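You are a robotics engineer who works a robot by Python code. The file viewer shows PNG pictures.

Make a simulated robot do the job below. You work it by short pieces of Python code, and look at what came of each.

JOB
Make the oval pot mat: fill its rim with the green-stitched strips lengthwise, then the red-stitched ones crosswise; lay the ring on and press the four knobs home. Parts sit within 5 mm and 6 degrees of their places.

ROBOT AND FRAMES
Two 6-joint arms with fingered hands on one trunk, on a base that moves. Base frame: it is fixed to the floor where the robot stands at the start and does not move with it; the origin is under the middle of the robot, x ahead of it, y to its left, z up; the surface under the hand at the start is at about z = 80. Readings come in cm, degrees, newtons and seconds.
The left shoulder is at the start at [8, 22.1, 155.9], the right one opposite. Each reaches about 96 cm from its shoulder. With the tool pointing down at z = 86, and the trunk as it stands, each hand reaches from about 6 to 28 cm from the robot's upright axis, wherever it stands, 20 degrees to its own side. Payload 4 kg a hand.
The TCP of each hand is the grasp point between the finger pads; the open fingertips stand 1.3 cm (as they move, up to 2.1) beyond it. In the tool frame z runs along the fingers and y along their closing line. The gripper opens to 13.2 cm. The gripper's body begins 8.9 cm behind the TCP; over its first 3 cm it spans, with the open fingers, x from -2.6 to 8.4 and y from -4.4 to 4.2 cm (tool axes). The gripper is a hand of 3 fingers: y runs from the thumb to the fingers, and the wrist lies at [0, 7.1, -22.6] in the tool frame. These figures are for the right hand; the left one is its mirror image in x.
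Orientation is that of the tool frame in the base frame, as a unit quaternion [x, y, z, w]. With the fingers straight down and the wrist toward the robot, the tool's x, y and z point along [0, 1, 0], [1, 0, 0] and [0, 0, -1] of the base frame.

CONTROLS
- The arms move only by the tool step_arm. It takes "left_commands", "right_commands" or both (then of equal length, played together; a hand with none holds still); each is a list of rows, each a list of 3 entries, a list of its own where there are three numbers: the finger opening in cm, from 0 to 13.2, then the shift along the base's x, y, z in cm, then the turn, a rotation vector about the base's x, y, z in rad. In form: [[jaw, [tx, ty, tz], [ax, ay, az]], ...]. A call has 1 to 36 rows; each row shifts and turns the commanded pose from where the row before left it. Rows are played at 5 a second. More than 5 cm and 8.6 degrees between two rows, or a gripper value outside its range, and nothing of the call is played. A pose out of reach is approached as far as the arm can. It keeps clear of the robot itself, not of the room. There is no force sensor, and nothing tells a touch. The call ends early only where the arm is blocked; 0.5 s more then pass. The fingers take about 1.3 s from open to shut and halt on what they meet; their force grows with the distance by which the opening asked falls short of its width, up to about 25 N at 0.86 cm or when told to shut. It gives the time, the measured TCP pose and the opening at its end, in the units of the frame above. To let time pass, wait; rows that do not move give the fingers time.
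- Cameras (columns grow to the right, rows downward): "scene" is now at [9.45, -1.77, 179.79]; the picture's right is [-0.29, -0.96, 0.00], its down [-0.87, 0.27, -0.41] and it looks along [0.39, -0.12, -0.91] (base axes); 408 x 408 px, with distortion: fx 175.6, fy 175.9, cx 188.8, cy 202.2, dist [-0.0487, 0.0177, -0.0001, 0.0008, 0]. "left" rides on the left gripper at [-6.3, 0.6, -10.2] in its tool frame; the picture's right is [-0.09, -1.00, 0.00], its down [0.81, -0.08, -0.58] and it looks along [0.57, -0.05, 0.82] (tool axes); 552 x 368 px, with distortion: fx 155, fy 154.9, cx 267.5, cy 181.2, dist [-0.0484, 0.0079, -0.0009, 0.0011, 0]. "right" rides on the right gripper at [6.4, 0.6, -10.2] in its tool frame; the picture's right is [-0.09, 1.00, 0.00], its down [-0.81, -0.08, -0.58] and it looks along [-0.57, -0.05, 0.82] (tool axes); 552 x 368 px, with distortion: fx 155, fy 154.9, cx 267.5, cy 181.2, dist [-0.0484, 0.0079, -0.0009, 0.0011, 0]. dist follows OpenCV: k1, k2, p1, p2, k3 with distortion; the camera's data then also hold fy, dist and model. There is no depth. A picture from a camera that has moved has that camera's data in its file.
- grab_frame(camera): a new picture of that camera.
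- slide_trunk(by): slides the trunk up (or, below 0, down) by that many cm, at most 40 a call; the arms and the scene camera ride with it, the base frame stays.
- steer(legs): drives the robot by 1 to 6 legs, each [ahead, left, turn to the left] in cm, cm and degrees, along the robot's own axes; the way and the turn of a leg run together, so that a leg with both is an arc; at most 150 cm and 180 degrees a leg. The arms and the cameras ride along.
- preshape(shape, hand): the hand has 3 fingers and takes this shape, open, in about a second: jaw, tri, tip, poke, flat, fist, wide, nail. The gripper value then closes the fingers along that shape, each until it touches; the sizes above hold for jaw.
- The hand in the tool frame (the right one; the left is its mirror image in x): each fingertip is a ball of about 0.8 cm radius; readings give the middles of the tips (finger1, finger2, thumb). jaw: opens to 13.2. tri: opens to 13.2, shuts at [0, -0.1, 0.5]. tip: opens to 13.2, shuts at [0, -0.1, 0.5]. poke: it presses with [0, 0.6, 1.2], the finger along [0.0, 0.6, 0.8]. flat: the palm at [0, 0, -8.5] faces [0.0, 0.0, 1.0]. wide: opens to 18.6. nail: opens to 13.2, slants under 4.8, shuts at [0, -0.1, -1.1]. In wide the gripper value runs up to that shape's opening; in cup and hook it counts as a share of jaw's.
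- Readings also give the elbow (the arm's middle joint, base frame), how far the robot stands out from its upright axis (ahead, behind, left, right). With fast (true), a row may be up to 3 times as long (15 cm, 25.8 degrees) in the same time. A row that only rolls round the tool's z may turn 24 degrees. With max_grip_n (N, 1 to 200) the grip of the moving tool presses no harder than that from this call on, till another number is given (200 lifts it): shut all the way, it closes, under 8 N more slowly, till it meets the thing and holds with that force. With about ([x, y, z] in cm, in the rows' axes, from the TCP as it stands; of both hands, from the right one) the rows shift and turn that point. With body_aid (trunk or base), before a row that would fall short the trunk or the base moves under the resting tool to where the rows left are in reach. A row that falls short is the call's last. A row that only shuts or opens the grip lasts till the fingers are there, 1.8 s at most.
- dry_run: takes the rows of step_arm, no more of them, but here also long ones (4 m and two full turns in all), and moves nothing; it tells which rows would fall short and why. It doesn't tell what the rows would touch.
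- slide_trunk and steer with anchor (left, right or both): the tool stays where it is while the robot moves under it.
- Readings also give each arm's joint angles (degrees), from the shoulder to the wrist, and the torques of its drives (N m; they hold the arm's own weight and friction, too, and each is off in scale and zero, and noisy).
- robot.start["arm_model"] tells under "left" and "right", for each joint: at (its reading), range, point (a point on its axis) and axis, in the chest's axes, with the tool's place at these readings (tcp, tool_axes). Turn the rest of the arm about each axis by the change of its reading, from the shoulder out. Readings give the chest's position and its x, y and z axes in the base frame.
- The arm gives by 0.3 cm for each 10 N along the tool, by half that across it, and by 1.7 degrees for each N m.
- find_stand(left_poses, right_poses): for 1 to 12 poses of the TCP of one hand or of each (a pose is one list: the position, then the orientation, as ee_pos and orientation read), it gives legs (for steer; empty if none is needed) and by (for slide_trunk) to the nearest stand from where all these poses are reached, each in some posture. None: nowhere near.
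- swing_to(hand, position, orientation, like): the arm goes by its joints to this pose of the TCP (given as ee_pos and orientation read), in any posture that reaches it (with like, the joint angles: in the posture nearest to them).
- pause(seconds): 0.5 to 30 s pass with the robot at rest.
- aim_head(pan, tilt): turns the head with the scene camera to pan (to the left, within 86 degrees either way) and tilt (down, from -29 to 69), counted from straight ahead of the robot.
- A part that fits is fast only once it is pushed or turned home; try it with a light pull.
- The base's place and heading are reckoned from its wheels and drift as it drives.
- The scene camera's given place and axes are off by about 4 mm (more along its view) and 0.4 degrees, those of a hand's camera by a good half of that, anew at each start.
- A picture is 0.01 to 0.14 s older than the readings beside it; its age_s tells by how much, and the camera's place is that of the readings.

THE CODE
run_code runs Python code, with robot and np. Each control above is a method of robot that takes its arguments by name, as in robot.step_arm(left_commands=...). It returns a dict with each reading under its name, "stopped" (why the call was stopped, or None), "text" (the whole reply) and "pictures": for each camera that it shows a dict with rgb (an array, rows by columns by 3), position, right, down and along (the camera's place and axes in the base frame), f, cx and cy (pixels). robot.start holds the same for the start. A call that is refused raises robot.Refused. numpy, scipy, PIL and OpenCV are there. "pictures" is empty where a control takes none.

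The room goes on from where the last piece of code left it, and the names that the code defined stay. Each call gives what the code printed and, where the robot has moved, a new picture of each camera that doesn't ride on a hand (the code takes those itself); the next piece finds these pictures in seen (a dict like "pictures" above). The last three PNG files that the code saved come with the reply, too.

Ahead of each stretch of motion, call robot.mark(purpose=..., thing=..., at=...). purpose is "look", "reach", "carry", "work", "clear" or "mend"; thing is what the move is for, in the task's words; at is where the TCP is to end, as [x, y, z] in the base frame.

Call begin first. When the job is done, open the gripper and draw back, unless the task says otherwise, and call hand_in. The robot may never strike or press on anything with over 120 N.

Request:
begin()

```text
The code runs in /workdir/runs/start0.
time_s: 0.0
left_ee_pos: [60.04, 22.14, 94.15]
left_orientation: [0.707, 0.707, -0.001, -0.001]
left_width: 13.18
left_shape: jaw
left_fingertips: [[-1.17, 7.41, 0.57], [1.23, 7.42, 0.58], [0.01, -7.48, 0.41]]
left_joint angles: [0.0, 38.8, 0.0, 37.1, 0.0, -115.8, 0.0]
left_joint torques: [-0.46, 16.09, 0.31, 7.76, -0.27, -0.63, -0.17]
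left_elbow: [34.5, 22.17, 128.85]
right_ee_pos: [60.04, -22.07, 94.23]
right_orientation: [0.707, 0.707, -0.001, -0.001]
right_width: 13.19
right_shape: jaw
right_fingertips: [[1.24, 7.41, 0.5], [-1.22, 7.39, 0.55], [0.05, -7.51, 0.39]]
right_joint angles: [0.0, 38.8, 0.0, 37.1, 0.0, -115.8, 0.0]
right_joint torques: [-1.24, 14.69, 0.47, 4.43, 0.09, -0.36, -0.24]
right_elbow: [34.46, -22.12, 129.06]
trunk travel left (down, up): [-81.1, 2.9]
robot x, y, heading: [-0.13, -0.55, -0.3]
stands out: [72.6, 29.0, 29.2, 29.3]
chest position: [0.47, 0.1, 155.81]
chest axes: [[1.0, 0.0, -0.0036], [0.0, 1.0, 0.0], [0.0036, 0.0, 1.0]]
head pan, tilt: [-17.0, 65.4]
at 0 s; pictures: scene
```

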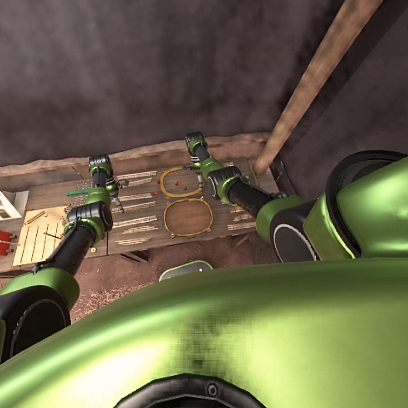

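```python
from PIL import Image
import cv2
print(robot.start.keys())
def save(p,name,s=2):
    im=Image.fromarray(p['rgb']); im=im.resize((im.width*s,im.height*s),Image.LANCZOS); im.save(name)
L=robot.grab_frame(camera='left'); R=robot.grab_frame(camera='right'); S=robot.grab_frame(camera='scene')
print(L['text'])
pl=L['pictures']['left']; pr=R['pictures']['right']; ps=S['pictures']['scene']
print({k:v for k,v in pl.items() if k!='rgb'})
print({k:v for k,v in ps.items() if k!='rgb'})
save(pl,'l.png',3);save(pr,'r.png',3)
Image.fromarray(ps['rgb'][130:290,0:300]).resize((1500,800),Image.LANCZOS).save('s.png')
print(robot.start['arm_model'])
```

```text
dict_keys(['stopped', 'text', 'time_s', 'left_ee_pos', 'left_orientation', 'left_width', 'left_shape', 'left_fingertips', 'left_joint angles', 'left_joint torques', 'left_elbow', 'right_ee_pos', 'right_orientation', 'right_width', 'right_shape', 'right_fingertips', 'right_joint angles', 'right_joint torques', 'right_elbow', 'trunk travel left (down, up)', 'robot x, y, heading', 'stands out', 'chest position', 'chest axes', 'head pan, tilt', 'pictures', 'arm_model'])
taken
{'position': array([ 60.54,  15.59, 104.47]), 'right': array([-0.9957, -0.0929,  0.002 ]), 'down': array([-0.0748,  0.8138,  0.5764]), 'along': array([-0.0552,  0.5737, -0.8172]), 'f': 155.0, 'cx': 267.5, 'cy': 181.2, 'fy': 154.9, 'dist': array([-0.0484,  0.0079, -0.0009,  0.0011,  0.    ]), 'model': 'radial', 'age_s': 0.048}
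{'position': array([  9.45,  -1.77, 179.79]), 'right': array([-0.2925, -0.9563,  0.001 ]), 'down': array([-0.8709,  0.266 , -0.4132]), 'along': array([ 0.3948, -0.1218, -0.9106]), 'f': 175.6, 'cx': 188.8, 'cy': 202.2, 'fy': 175.9, 'dist': array([-0.0487,  0.0177, -0.0001,  0.0008,  0.    ]), 'model': 'radial', 'age_s': 0.031}
{'left': {'at': [0.0, 38.82, 0.0, 37.09, 0.0, -115.77, 0.01], 'range': [[-107.0, 107.0], [-66.0, 124.0], [0.0, 0.0], [2.0, 147.0], [-164.0, 164.0], [-115.0, 115.0], [-172.0, 172.0]], 'point': [[7.4, 22.08, 10.4], [7.44, 22.08, 0.04], [14.53, 22.08, -8.7], [34.0, 22.08, -26.7], [43.72, 22.08, -33.01], [66.3, 22.08, -38.59], [61.83, 22.08, -43.98]], 'axis': [[-0.0036, 0.0, 1.0], [0.0, -1.0, 0.0], [0.0, 0.0, 0.0], [0.0, -1.0, 0.0], [-0.9708, 0.0, 0.2399], [0.0, -1.0, 0.0], [0.6381, 0.0, 0.7699]], 'slides': [False, False, False, False, False, False, False], 'tcp': [59.36, 22.08, -61.19], 'tool_axes': [[-0.0001, 1.0, 0.0], [1.0, 0.0001, 0.0061], [0.0061, 0.0001, -1.0]]}, 'right': {'at': [0.0, 38.83, 0.0, 37.1, 0.0, -115.8, 0.0], 'range': [[-107.0, 107.0], [-66.0, 124.0], [0.0, 0.0], [2.0, 147.0], [-164.0, 164.0], [-115.0, 115.0], [-172.0, 172.0]], 'point': [[7.4, -22.08, 10.4], [7.44, -22.08, 0.04], [14.53, -22.08, -8.7], [34.01, -22.08, -26.7], [43.72, -22.08, -33.0], [66.3, -22.08, -38.57], [61.83, -22.08, -43.96]], 'axis': [[0.0036, 0.0, -1.0], [0.0, -1.0, 0.0], [0.0, 0.0, 0.0], [0.0, -1.0, 0.0], [0.9709, 0.0, -0.2395], [0.0, -1.0, 0.0001], [-0.6382, -0.0001, -0.7698]], 'slides': [False, False, False, False, False, False, False], 'tcp': [59.37, -22.08, -61.18], 'tool_axes': [[0.0, 1.0, -0.0001], [1.0, 0.0, 0.0059], [0.0059, -0.0001, -1.0]]}}
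at 0 s; pictures: l.png, r.png, s.png
```

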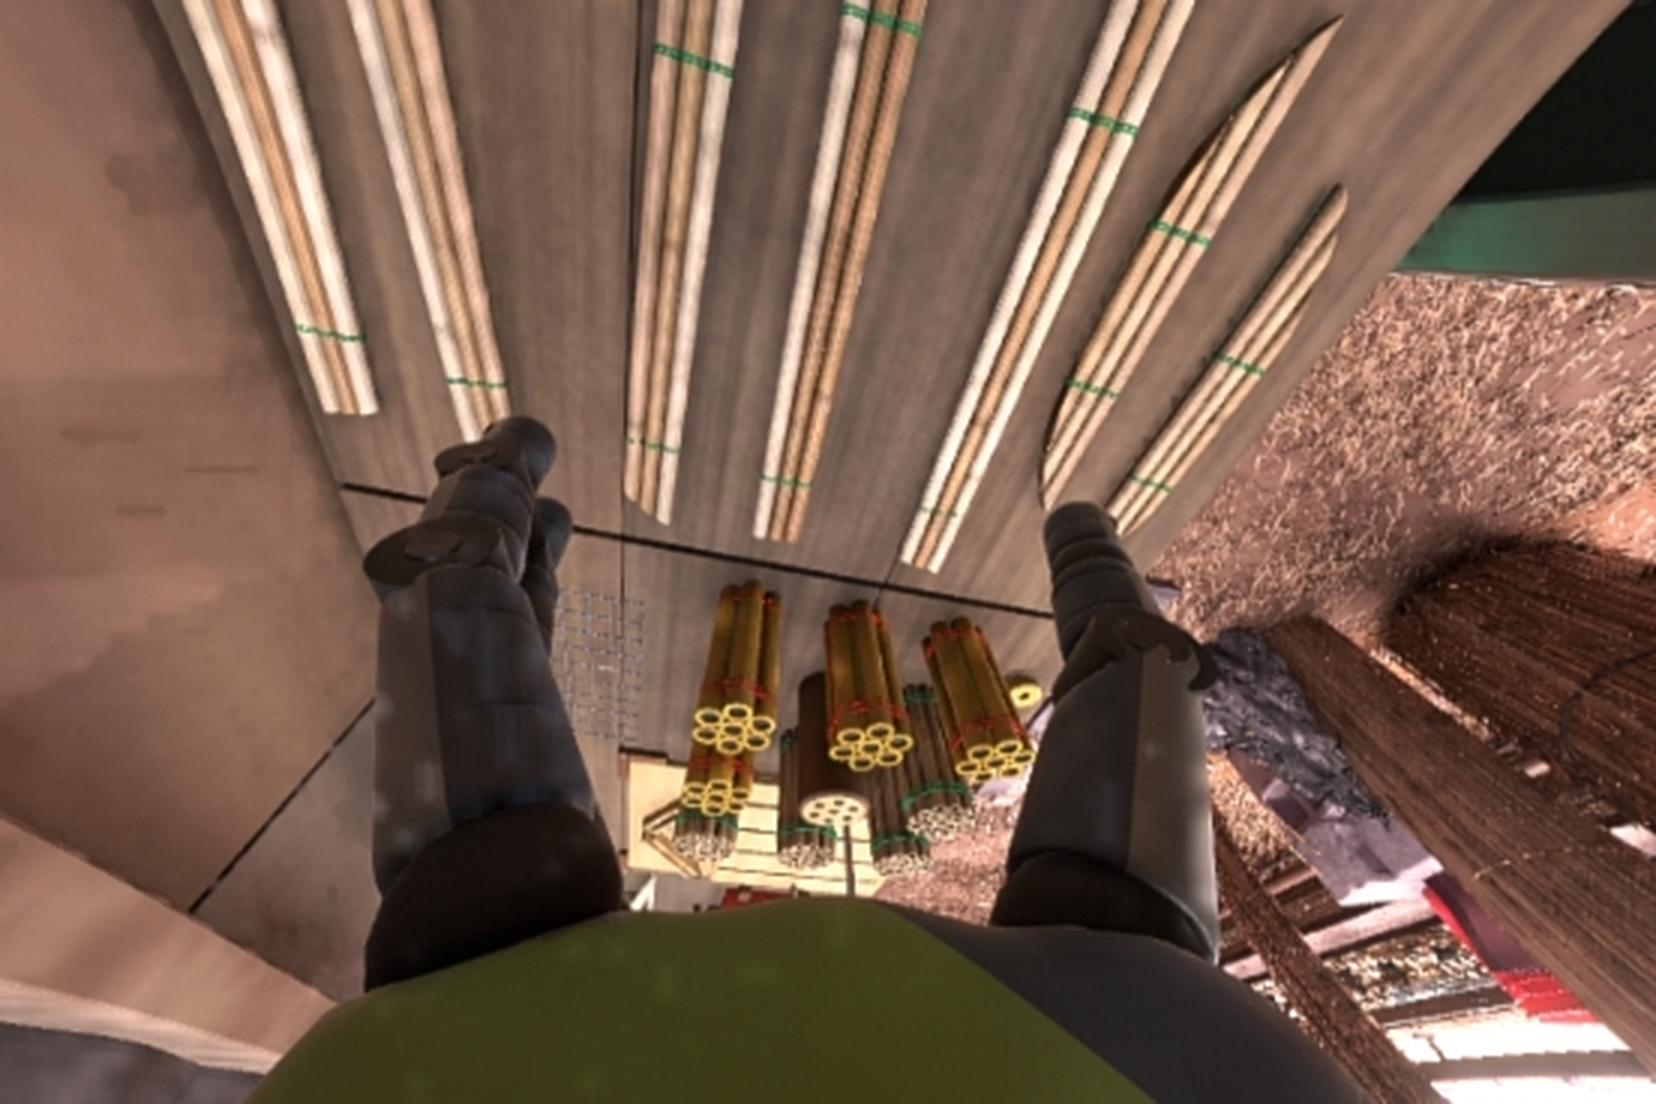

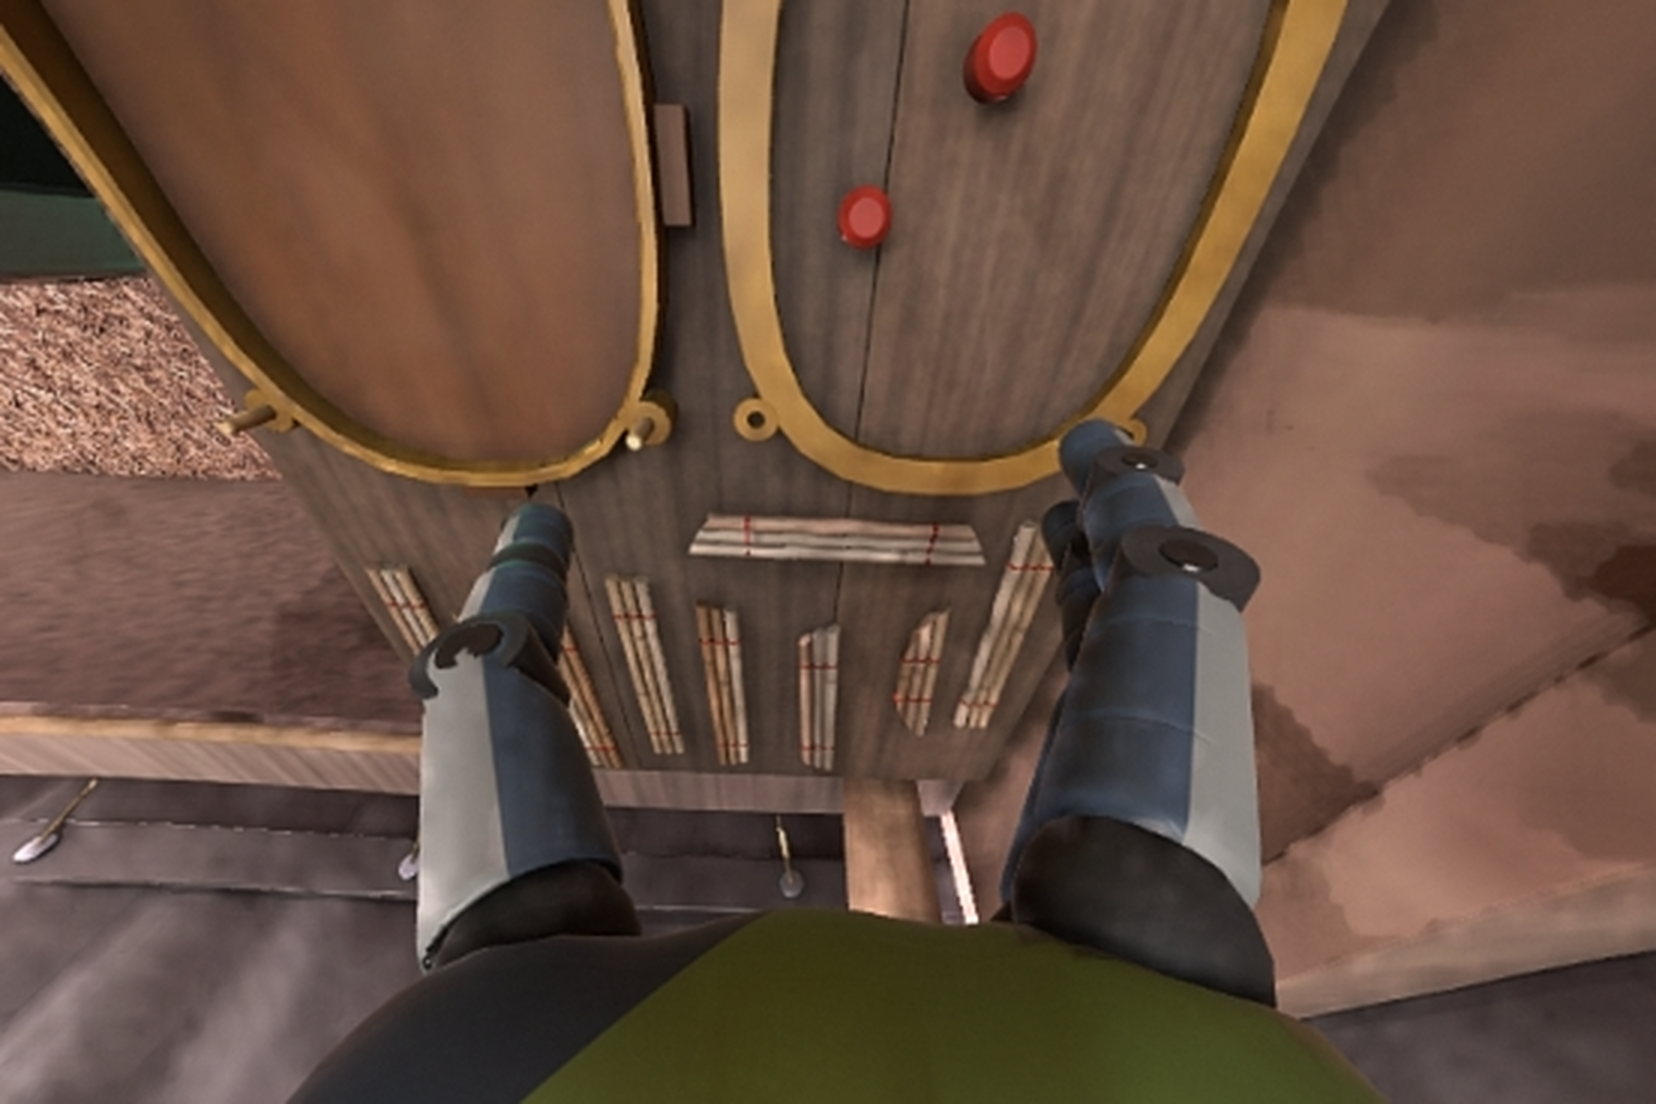

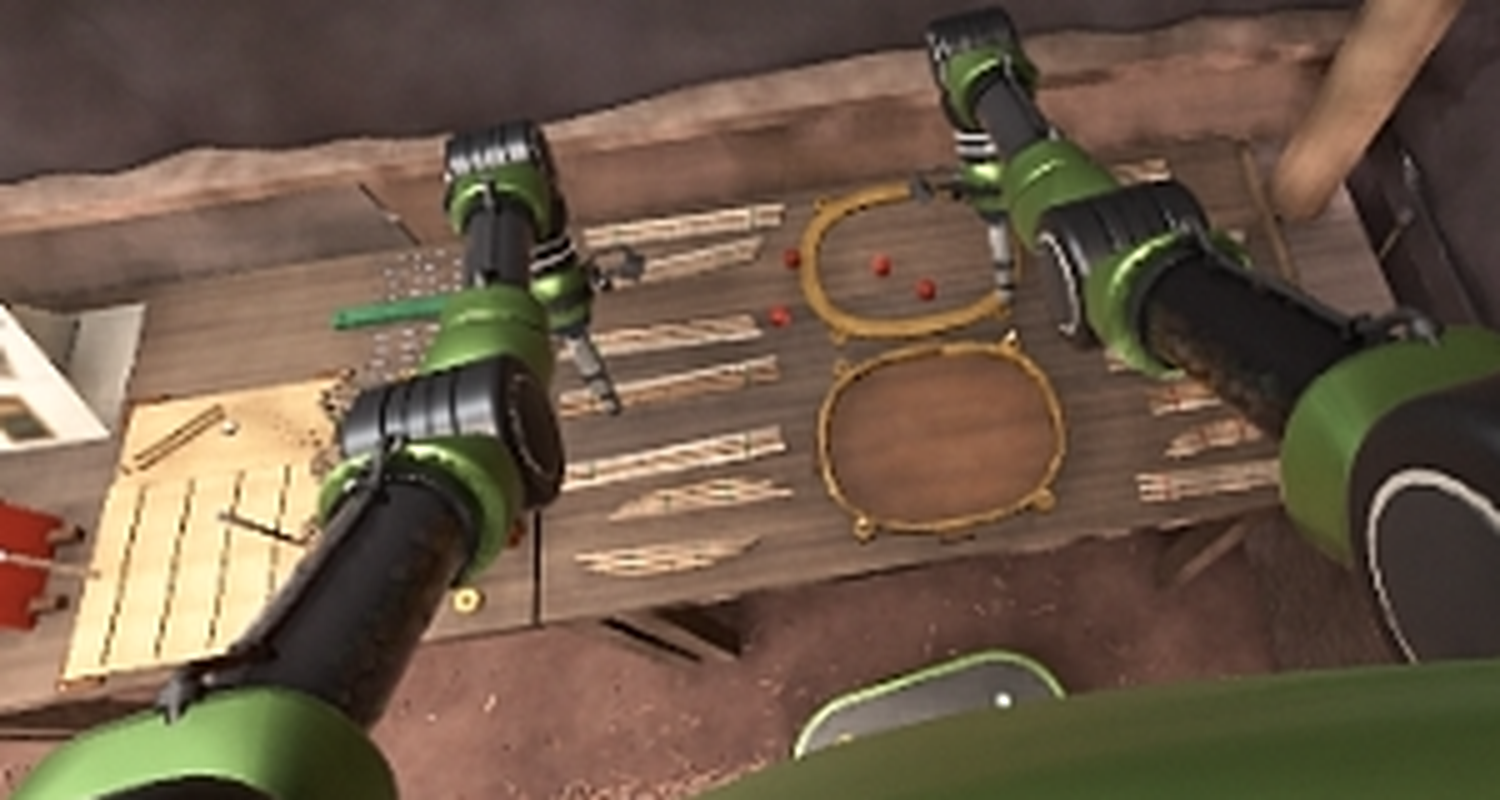

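```python
from scipy.spatial.transform import Rotation as Rot
def proj(p,P):
    P=np.asarray(P,float); d=P-p['position']
    x=d@p['right']; y=d@p['down']; z=d@p['along']
    zz=np.where(z>1e-3,z,np.nan)
    a=x/zz;b=y/zz; k1,k2,p1,p2,k3=p['dist']; r2=a*a+b*b
    rad=1+k1*r2+k2*r2**2+k3*r2**3
    ad=a*rad+2*p1*a*b+p2*(r2+2*a*a); bd=b*rad+p1*(r2+2*b*b)+2*p2*a*b
    return np.stack([p['f']*ad+p['cx'],p['fy']*bd+p['cy']],-1)
def ray(p,u,v):
    K=np.array([[p['f'],0,p['cx']],[0,p['fy'],p['cy']],[0,0,1]])
    ad=(u-p['cx'])/p['f']; bd=(v-p['cy'])/p['fy']; a,b=ad,bd
    k1,k2,p1,p2,k3=p['dist']
    for _ in range(60):
        r2=a*a+b*b; rad=1+k1*r2+k2*r2**2+k3*r2**3
        a=(ad-2*p1*a*b-p2*(r2+2*a*a))/rad; b=(bd-p1*(r2+2*b*b)-2*p2*a*b)/rad
    d=a*p['right']+b*p['down']+p['along']; return d/np.linalg.norm(d)
def hit(p,u,v,z):
    d=ray(p,u,v); t=(z-p['position'][2])/d[2]; return p['position']+t*d
def ortho(p,x0,x1,y0,y1,z,s=20,grid=5,name=None,raw=False):
    # picture: up = +x, left = +y
    xs=x1-(np.arange(int((x1-x0)*s))+.5)/s; ys=y1-(np.arange(int((y1-y0)*s))+.5)/s
    X,Y=np.meshgrid(xs,ys,indexing='ij'); P=np.stack([X,Y,np.full_like(X,z)],-1)
    uv=np.nan_to_num(proj(p,P),nan=-100).astype(np.float32)
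    im=cv2.remap(p['rgb'],uv[...,0],uv[...,1],cv2.INTER_CUBIC)
    if raw: return im
    im=im.copy()
    if grid:
        ov=im.copy()
        for x in np.arange(np.ceil(x0/grid)*grid,x1+1e-6,grid):
            r=int((x1-x)*s); cv2.line(ov,(0,r),(im.shape[1],r),(0,255,255),1); cv2.putText(im,'%g'%x,(2,r-2),0,.5,(255,255,0),1);cv2.putText(ov,'%g'%x,(2,r-2),0,.5,(255,255,0),1)
        for y in np.arange(np.ceil(y0/grid)*grid,y1+1e-6,grid):
            c=int((y1-y)*s); cv2.line(ov,(c,0),(c,im.shape[0]),(0,255,255),1); cv2.putText(im,'%g'%y,(c+2,14),0,.5,(255,255,0),1);cv2.putText(ov,'%g'%y,(c+2,14),0,.5,(255,255,0),1)
        im=cv2.addWeighted(ov,.35,im,.65,0)
    if name: Image.fromarray(im).save(name)
    return im
ortho(ps,25,85,-60,45,80,14,name='s.png')
ortho(pl,30,85,0,50,80,22,name='l.png')
ortho(pr,30,85,-65,0,80,22,name='r.png');
```

```text
at 0 s; pictures: s.png, l.png, r.png
```

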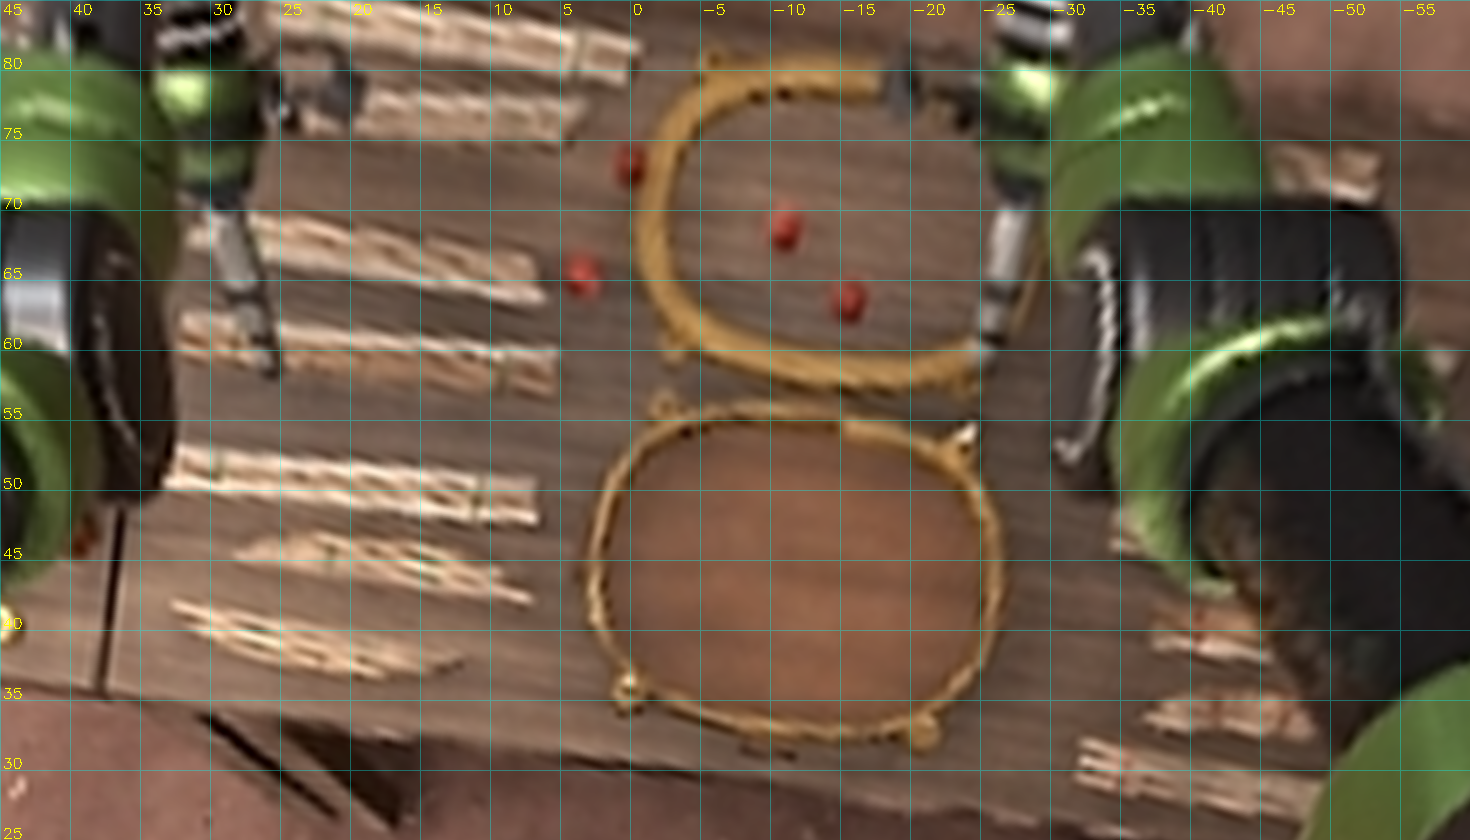

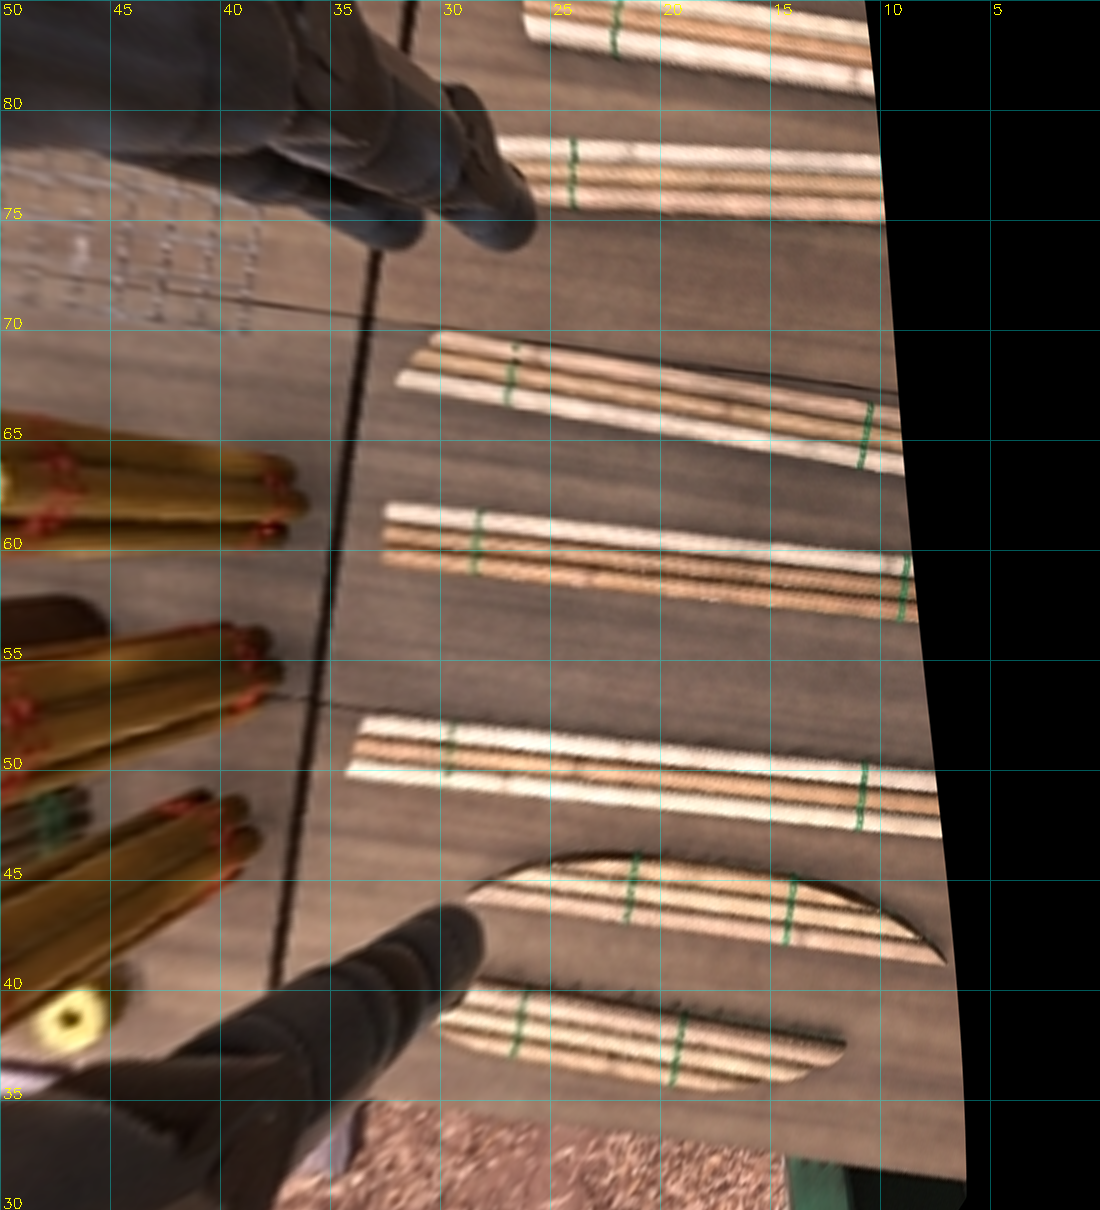

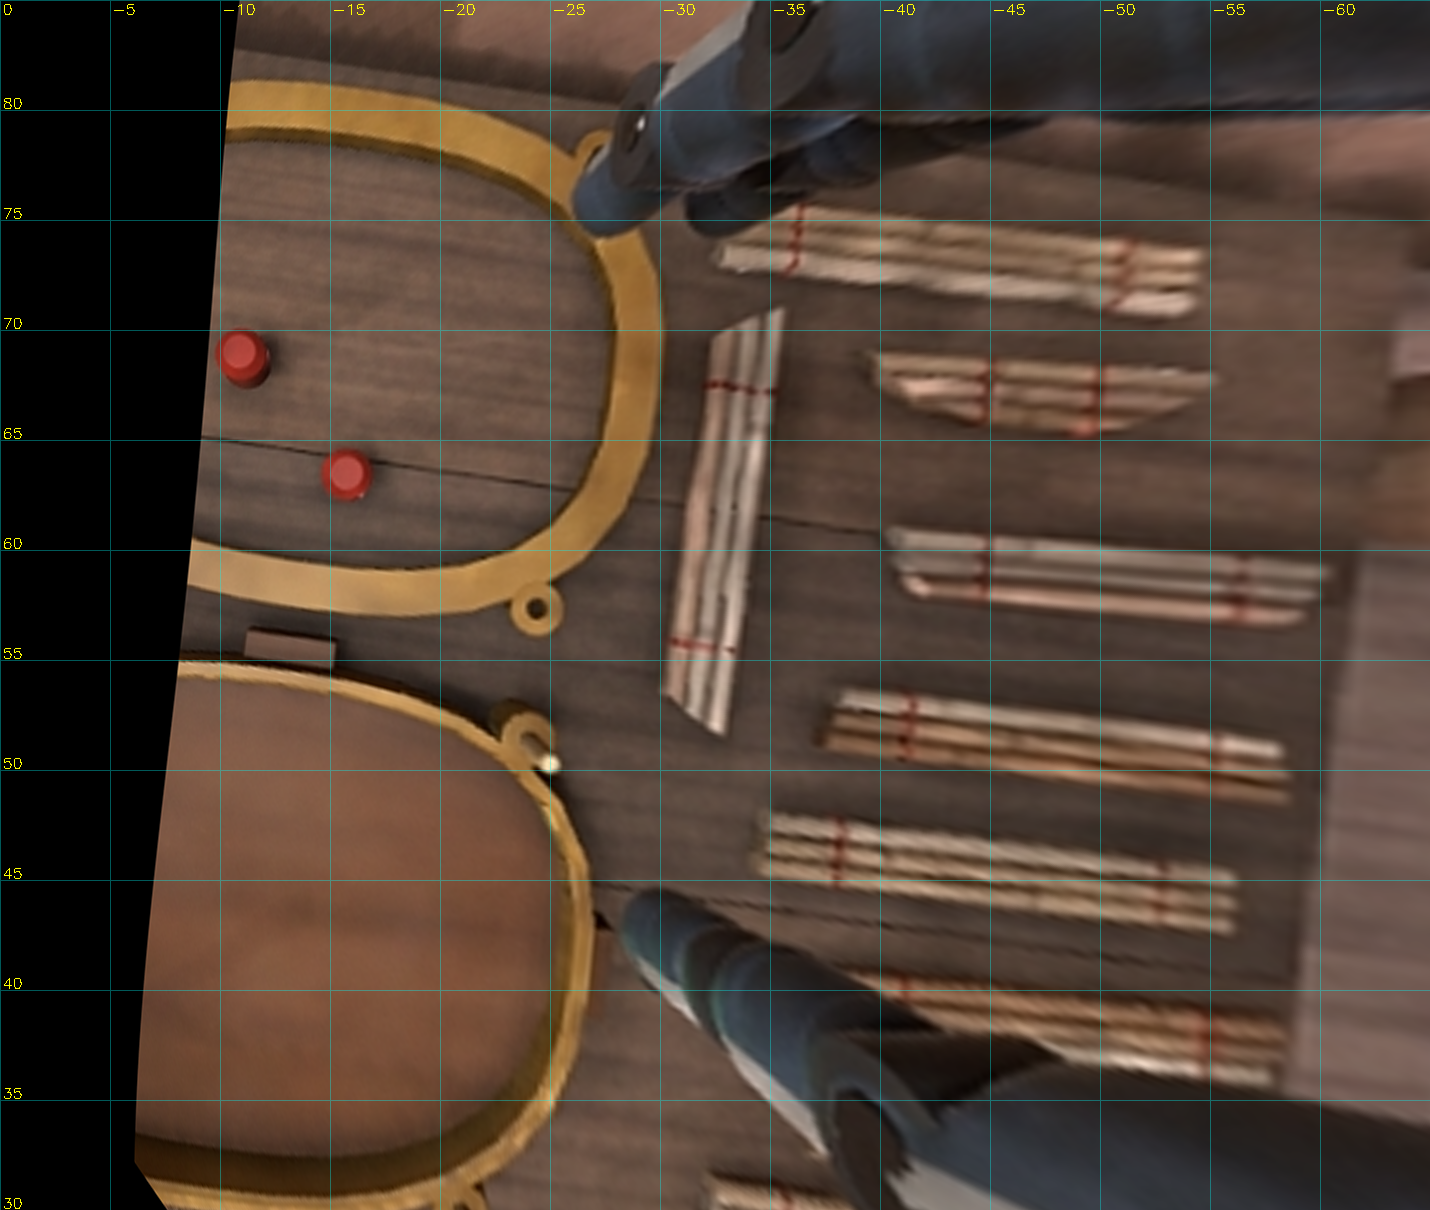

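```python
from scipy.optimize import least_squares
AM=robot.start['arm_model']
JI=[0,1,3,4,5,6]
def rodr(a,t):
    a=np.asarray(a,float);a=a/np.linalg.norm(a);K=np.array([[0,-a[2],a[1]],[a[2],0,-a[0]],[-a[1],a[0],0]])
    return np.eye(3)+np.sin(t)*K+(1-np.cos(t))*K@K
def fk(hand,q,chest=None,cax=None,full=False):
    m=AM[hand]; R_=np.eye(3); t=np.zeros(3); pts=[]
    for i in JI:
        p=np.array(m['point'][i]); pts.append(R_@p+t)
        Ri=rodr(m['axis'][i],np.radians(q[i]-m['at'][i]))
        t=t+R_@(p-Ri@p); R_=R_@Ri
    P=R_@np.array(m['tcp'])+t; T=R_@np.array(m['tool_axes']).T
    C=np.array(robot.start['chest axes']).T if cax is None else cax
    c=np.array(robot.start['chest position']) if chest is None else np.array(chest)
    if full: return C@P+c,C@T,[C@x+c for x in pts]
    return C@P+c,C@T
def Rdown(yaw):
    # yaw 0: tool y along base +x
    return rodr([0,0,1],np.radians(yaw))@np.array([[0,1,0],[1,0,0],[0,0,-1.]]).T
def ik(hand,P,Rm,q0,chest=None):
    rg=np.array(AM[hand]['range'])[JI]
    def f(x):
        q=np.zeros(7);q[JI]=x
        p,T=fk(hand,q,chest)
        return np.r_[p-P,Rot.from_matrix(T@Rm.T).as_rotvec()*30]
    x0=np.clip(np.array(q0,float)[JI],rg[:,0]+.01,rg[:,1]-.01)
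    r=least_squares(f,x0,bounds=(rg[:,0],rg[:,1]),xtol=1e-6,ftol=1e-8,max_nfev=60)
    q=np.zeros(7);q[JI]=r.x
    return q,np.linalg.norm(r.fun)
print(fk('left',robot.start['left_joint angles']))
# analytic-ish: all solutions
def ik_all(hand,P,Rm,chest=None):
    m=AM[hand]; c=np.array(robot.start['chest position']) if chest is None else np.array(chest)
    C=np.array(robot.start['chest axes']).T
    Pc=C.T@(np.array(P)-c); Rc=C.T@Rm
    T0=np.array(m['tool_axes']).T; W0=np.array(m['point'][5]); Rt=Rc@T0.T
    W=Pc+Rt@(W0-np.array(m['tcp']))
    S=np.array(m['point'][1]);E=np.array(m['point'][3])
    sg=np.sign(m['axis'][0][2])
    d=W-S; yaw=np.arctan2(d[1],d[0]); r=np.hypot(d[0],d[1]); h=d[2]
    l1=np.linalg.norm(E-S);l2=np.linalg.norm(W0-E);D=np.hypot(r,h)
    if D>l1+l2-1e-3: return []
    a1=np.arctan2((E-S)[2],(E-S)[0]);a2=np.arctan2((W0-E)[2],(W0-E)[0])
    bend=np.arccos((D*D-l1*l1-l2*l2)/(2*l1*l2))
    e1=np.arctan2(h,r)-np.arctan2(l2*np.sin(bend),l1+l2*np.cos(bend))
    q=np.array(m['at'],float); q[0]=np.degrees(yaw)*sg; q[1]+=np.degrees(e1-a1); q[3]+=np.degrees(bend-(a2-a1))
    R3=np.eye(3)
    for i in [0,1,3]: R3=R3@rodr(m['axis'][i],np.radians(q[i]-m['at'][i]))
    Rw=R3.T@Rt
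    a4=np.array(m['axis'][4]);a5=np.array(m['axis'][5]);a6=np.array(m['axis'][6])
    a4=a4/np.linalg.norm(a4);a6=a6/np.linalg.norm(a6)
    v=Rw@a6; ang=np.degrees(np.arccos(np.clip(v@a4/ (1),-1,1)))
    out=[]
    # zero posture: a6 parallel to +-a4
    z6=rodr(a5,np.radians(-m['at'][5]))@a6; s=np.sign(z6@a4)
    ang=np.degrees(np.arccos(np.clip(s*(v@a4),-1,1)))
    for q5 in (-ang,ang):
        R5=rodr(a5,np.radians(q5-m['at'][5])); u=R5@a6
        up=u-a4*(u@a4);vp=v-a4*(v@a4)
        q4=np.arctan2(a4@np.cross(up,vp),up@vp)
        R6=(rodr(a4,q4)@R5).T@Rw; q6=Rot.from_matrix(R6).as_rotvec()@a6
        qq=q.copy();qq[4]=np.degrees(q4);qq[5]=q5;qq[6]=np.degrees(q6)
        out.append(qq)
    return out
def margin(hand,q):
    rg=np.array(AM[hand]['range'])[JI]; x=np.array(q)[JI]
    return min((x-rg[:,0]).min(),(rg[:,1]-x).min())
for hand,P in [('left',[60,19,81.5]),('left',[37,21,81.5]),('left',[81,13,81.5]),('left',[44,-11,82]),('right',[44,-11,82]),('right',[73,-44,81.5]),('right',[30,-42,81.5]),('right',[69,-14,81.5])]:
    for dz in (0,-15,-30):
        ch=np.array(robot.start['chest position'])+[0,0,dz]
        s=''
        for yaw in range(-180,180,15):
            so=ik_all(hand,P,Rdown(yaw),ch)
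            s+=' %4s'%('-' if not so else '%d'%margin(hand,so[0]))
        print(hand[0],P,dz,s)
print(' '*22,' '.join('%4d'%y for y in range(-180,180,15)))
so=ik_all('left',[44,-11,82],Rdown(170),np.array(robot.start['chest position'])+[0,0,-15]);print(so)
print(fk('left',so[0],np.array(robot.start['chest position'])+[0,0,-15]))
```

```text
(array([59.58249228, 22.17841517, 94.39634571]), array([[ 3.38996395e-05,  1.00002347e+00,  1.80185829e-03],
       [ 9.99999998e-01, -3.36990534e-05, -1.21937566e-05],
       [-1.11521503e-04,  1.80184870e-03, -1.00002347e+00]]))
l [60, 19, 81.5] 0     0   32   40   34   24    -    -    -    -    -    -    -    -    -    -    -    -    -    -    -   29   37   42   18
l [60, 19, 81.5] -15    -3   17   35   43   35   26   18   11    4    0   -2   -4   -4   -3   -1    2    7   14   22   30   39   44   27    7
l [60, 19, 81.5] -30    -4   10   25   23   16    8    0   -7  -15  -21  -27  -30  -31  -29  -25  -18  -11   -3    4   12   19   26   18    3
l [37, 21, 81.5] 0    -2   30   48   50   47   37   28   21   14    9    6    3    3    4    7   11   16   23   31   40   51   49   47   21
l [37, 21, 81.5] -15    -4   18   29   30   28   18    9    0   -7  -13  -18  -21  -22  -21  -17  -12   -5    2   12   21   32   30   28   12
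l [37, 21, 81.5] -30    -5    6    7    9    8    0   -9  -18  -26  -34  -41  -46  -48  -45  -39  -32  -24  -15   -7    1   10    8    6    5
l [81, 13, 81.5] 0     -    -    -    -    -    -    -    -    -    -    -    -    -    -    -    -    -    -    -    -    -    -    -    -
l [81, 13, 81.5] -15     -    -    -    -    -    -    -    -    -    -    -    -    -    -    -    -    -    -    -    -    -    -    -    -
l [81, 13, 81.5] -30     1   22   24    -    -    -    -    -    -    -    -    -    -    -    -    -    -    -    -    -    -   23   23    2
l [44, -11, 82] 0    50   45   39   29    -    -    -    -    -    -    -    -    -    -    -   25   36   43   49   51   28   -2   18   44
l [44, -11, 82] -15    44   36   27   18   10    3   -2   -7  -10  -11  -10   -8   -4    1    7   15   24   33   41   33   15   -4    8   27
l [44, -11, 82] -30    23   16    9    0   -7  -15  -22  -29  -33  -35  -34  -30  -25  -17   -9   -1    6   14   21   23    9   -5    4   18
r [44, -11, 82] 0    25   -4   19   44   62   52   42   33   25   19   13   10    8    7    7    9   12   17   23   31   39   49   59   49
r [44, -11, 82] -15    15   -5   10   29   40   31   22   12    4   -3  -10  -16  -19  -21  -20  -17  -12   -5    2   10   19   29   39   33
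r [44, -11, 82] -30     8   -6    5   18   18   11    3   -5  -13  -22  -30  -37  -42  -45  -43  -38  -31  -24  -15   -7    1    9   17   19
r [73, -44, 81.5] 0     -    -    -    -    -    -    -    -    -    -    -    -    -    -    -    -    -    -    -    -    -    -    -    -
r [73, -44, 81.5] -15     -    -    -    -    -    -    -    -    -    -    -    -    -    -    -    -    -    -    -    -    -    -   15    0
r [73, -44, 81.5] -30    14   31   40   34   29    -    -    -    -    -    -    -    -    -    -    -    -   16   31   37   39   23    5   -3
r [30, -42, 81.5] 0    50   51   41   32   24   17   11    7    4    3    4    6    9   14   21   28   37   47   51   49   31    0   19   46
r [30, -42, 81.5] -15    30   32   22   12    3   -4  -11  -17  -21  -22  -21  -18  -14   -7    0    8   18   28   31   29   19   -3   10   29
r [30, -42, 81.5] -30     9   11    2   -6  -15  -23  -31  -39  -44  -47  -46  -41  -34  -27  -18  -10   -1    7   10    8    6   -4    5    7
r [69, -14, 81.5] 0     -    -    -    -    -    -    -    -    -    -    -    -    -    -    -    -    -    -    -    -    -    -    -    -
r [69, -14, 81.5] -15     3    3   25   44   47   39   27    -    -    -    -    -    -    -    -    -    -    -    -   27   39   47   43   24
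r [69, -14, 81.5] -30     0    0   16   31   29   22   14    7    1   -3   -7   -8   -6   -6   -8   -7   -3    1    7   14   22   29   31   16
                       -180 -165 -150 -135 -120 -105  -90  -75  -60  -45  -30  -15    0   15   30   45   60   75   90  105  120  135  150  165
[array([ -47.52605803,    7.67501417,    0.        ,   89.21330194,
        -25.47648238,  -65.52795805, -138.37165459]), array([-47.52605803,   7.67501417,   0.        ,  89.21330194,
       154.52351762,  65.52795805,  41.62834534])]
(array([ 44.03938925, -10.90169589,  81.94673011]), array([[-1.73797383e-01, -9.84806339e-01, -5.34790647e-06],
       [-9.84781626e-01,  1.73799490e-01,  4.42376402e-05],
       [-1.42023253e-04,  1.29449062e-05, -1.00002509e+00]]))
at 0 s; pictures: none, as the robot has not moved
```

```python
ortho(ps,-10,90,-80,80,0,8,grid=10,name='s.png')
def crop(p,u0,u1,v0,v1,s,name):
    im=cv2.resize(p['rgb'][v0:v1,u0:u1],None,fx=s,fy=s,interpolation=cv2.INTER_CUBIC)
    if name: Image.fromarray(im).save(name)
    return im
crop(pl,290,470,0,200,6,'l.png')
crop(pr,110,370,110,270,6,'r.png');
```

```text
at 0 s; pictures: s.png, l.png, r.png
```

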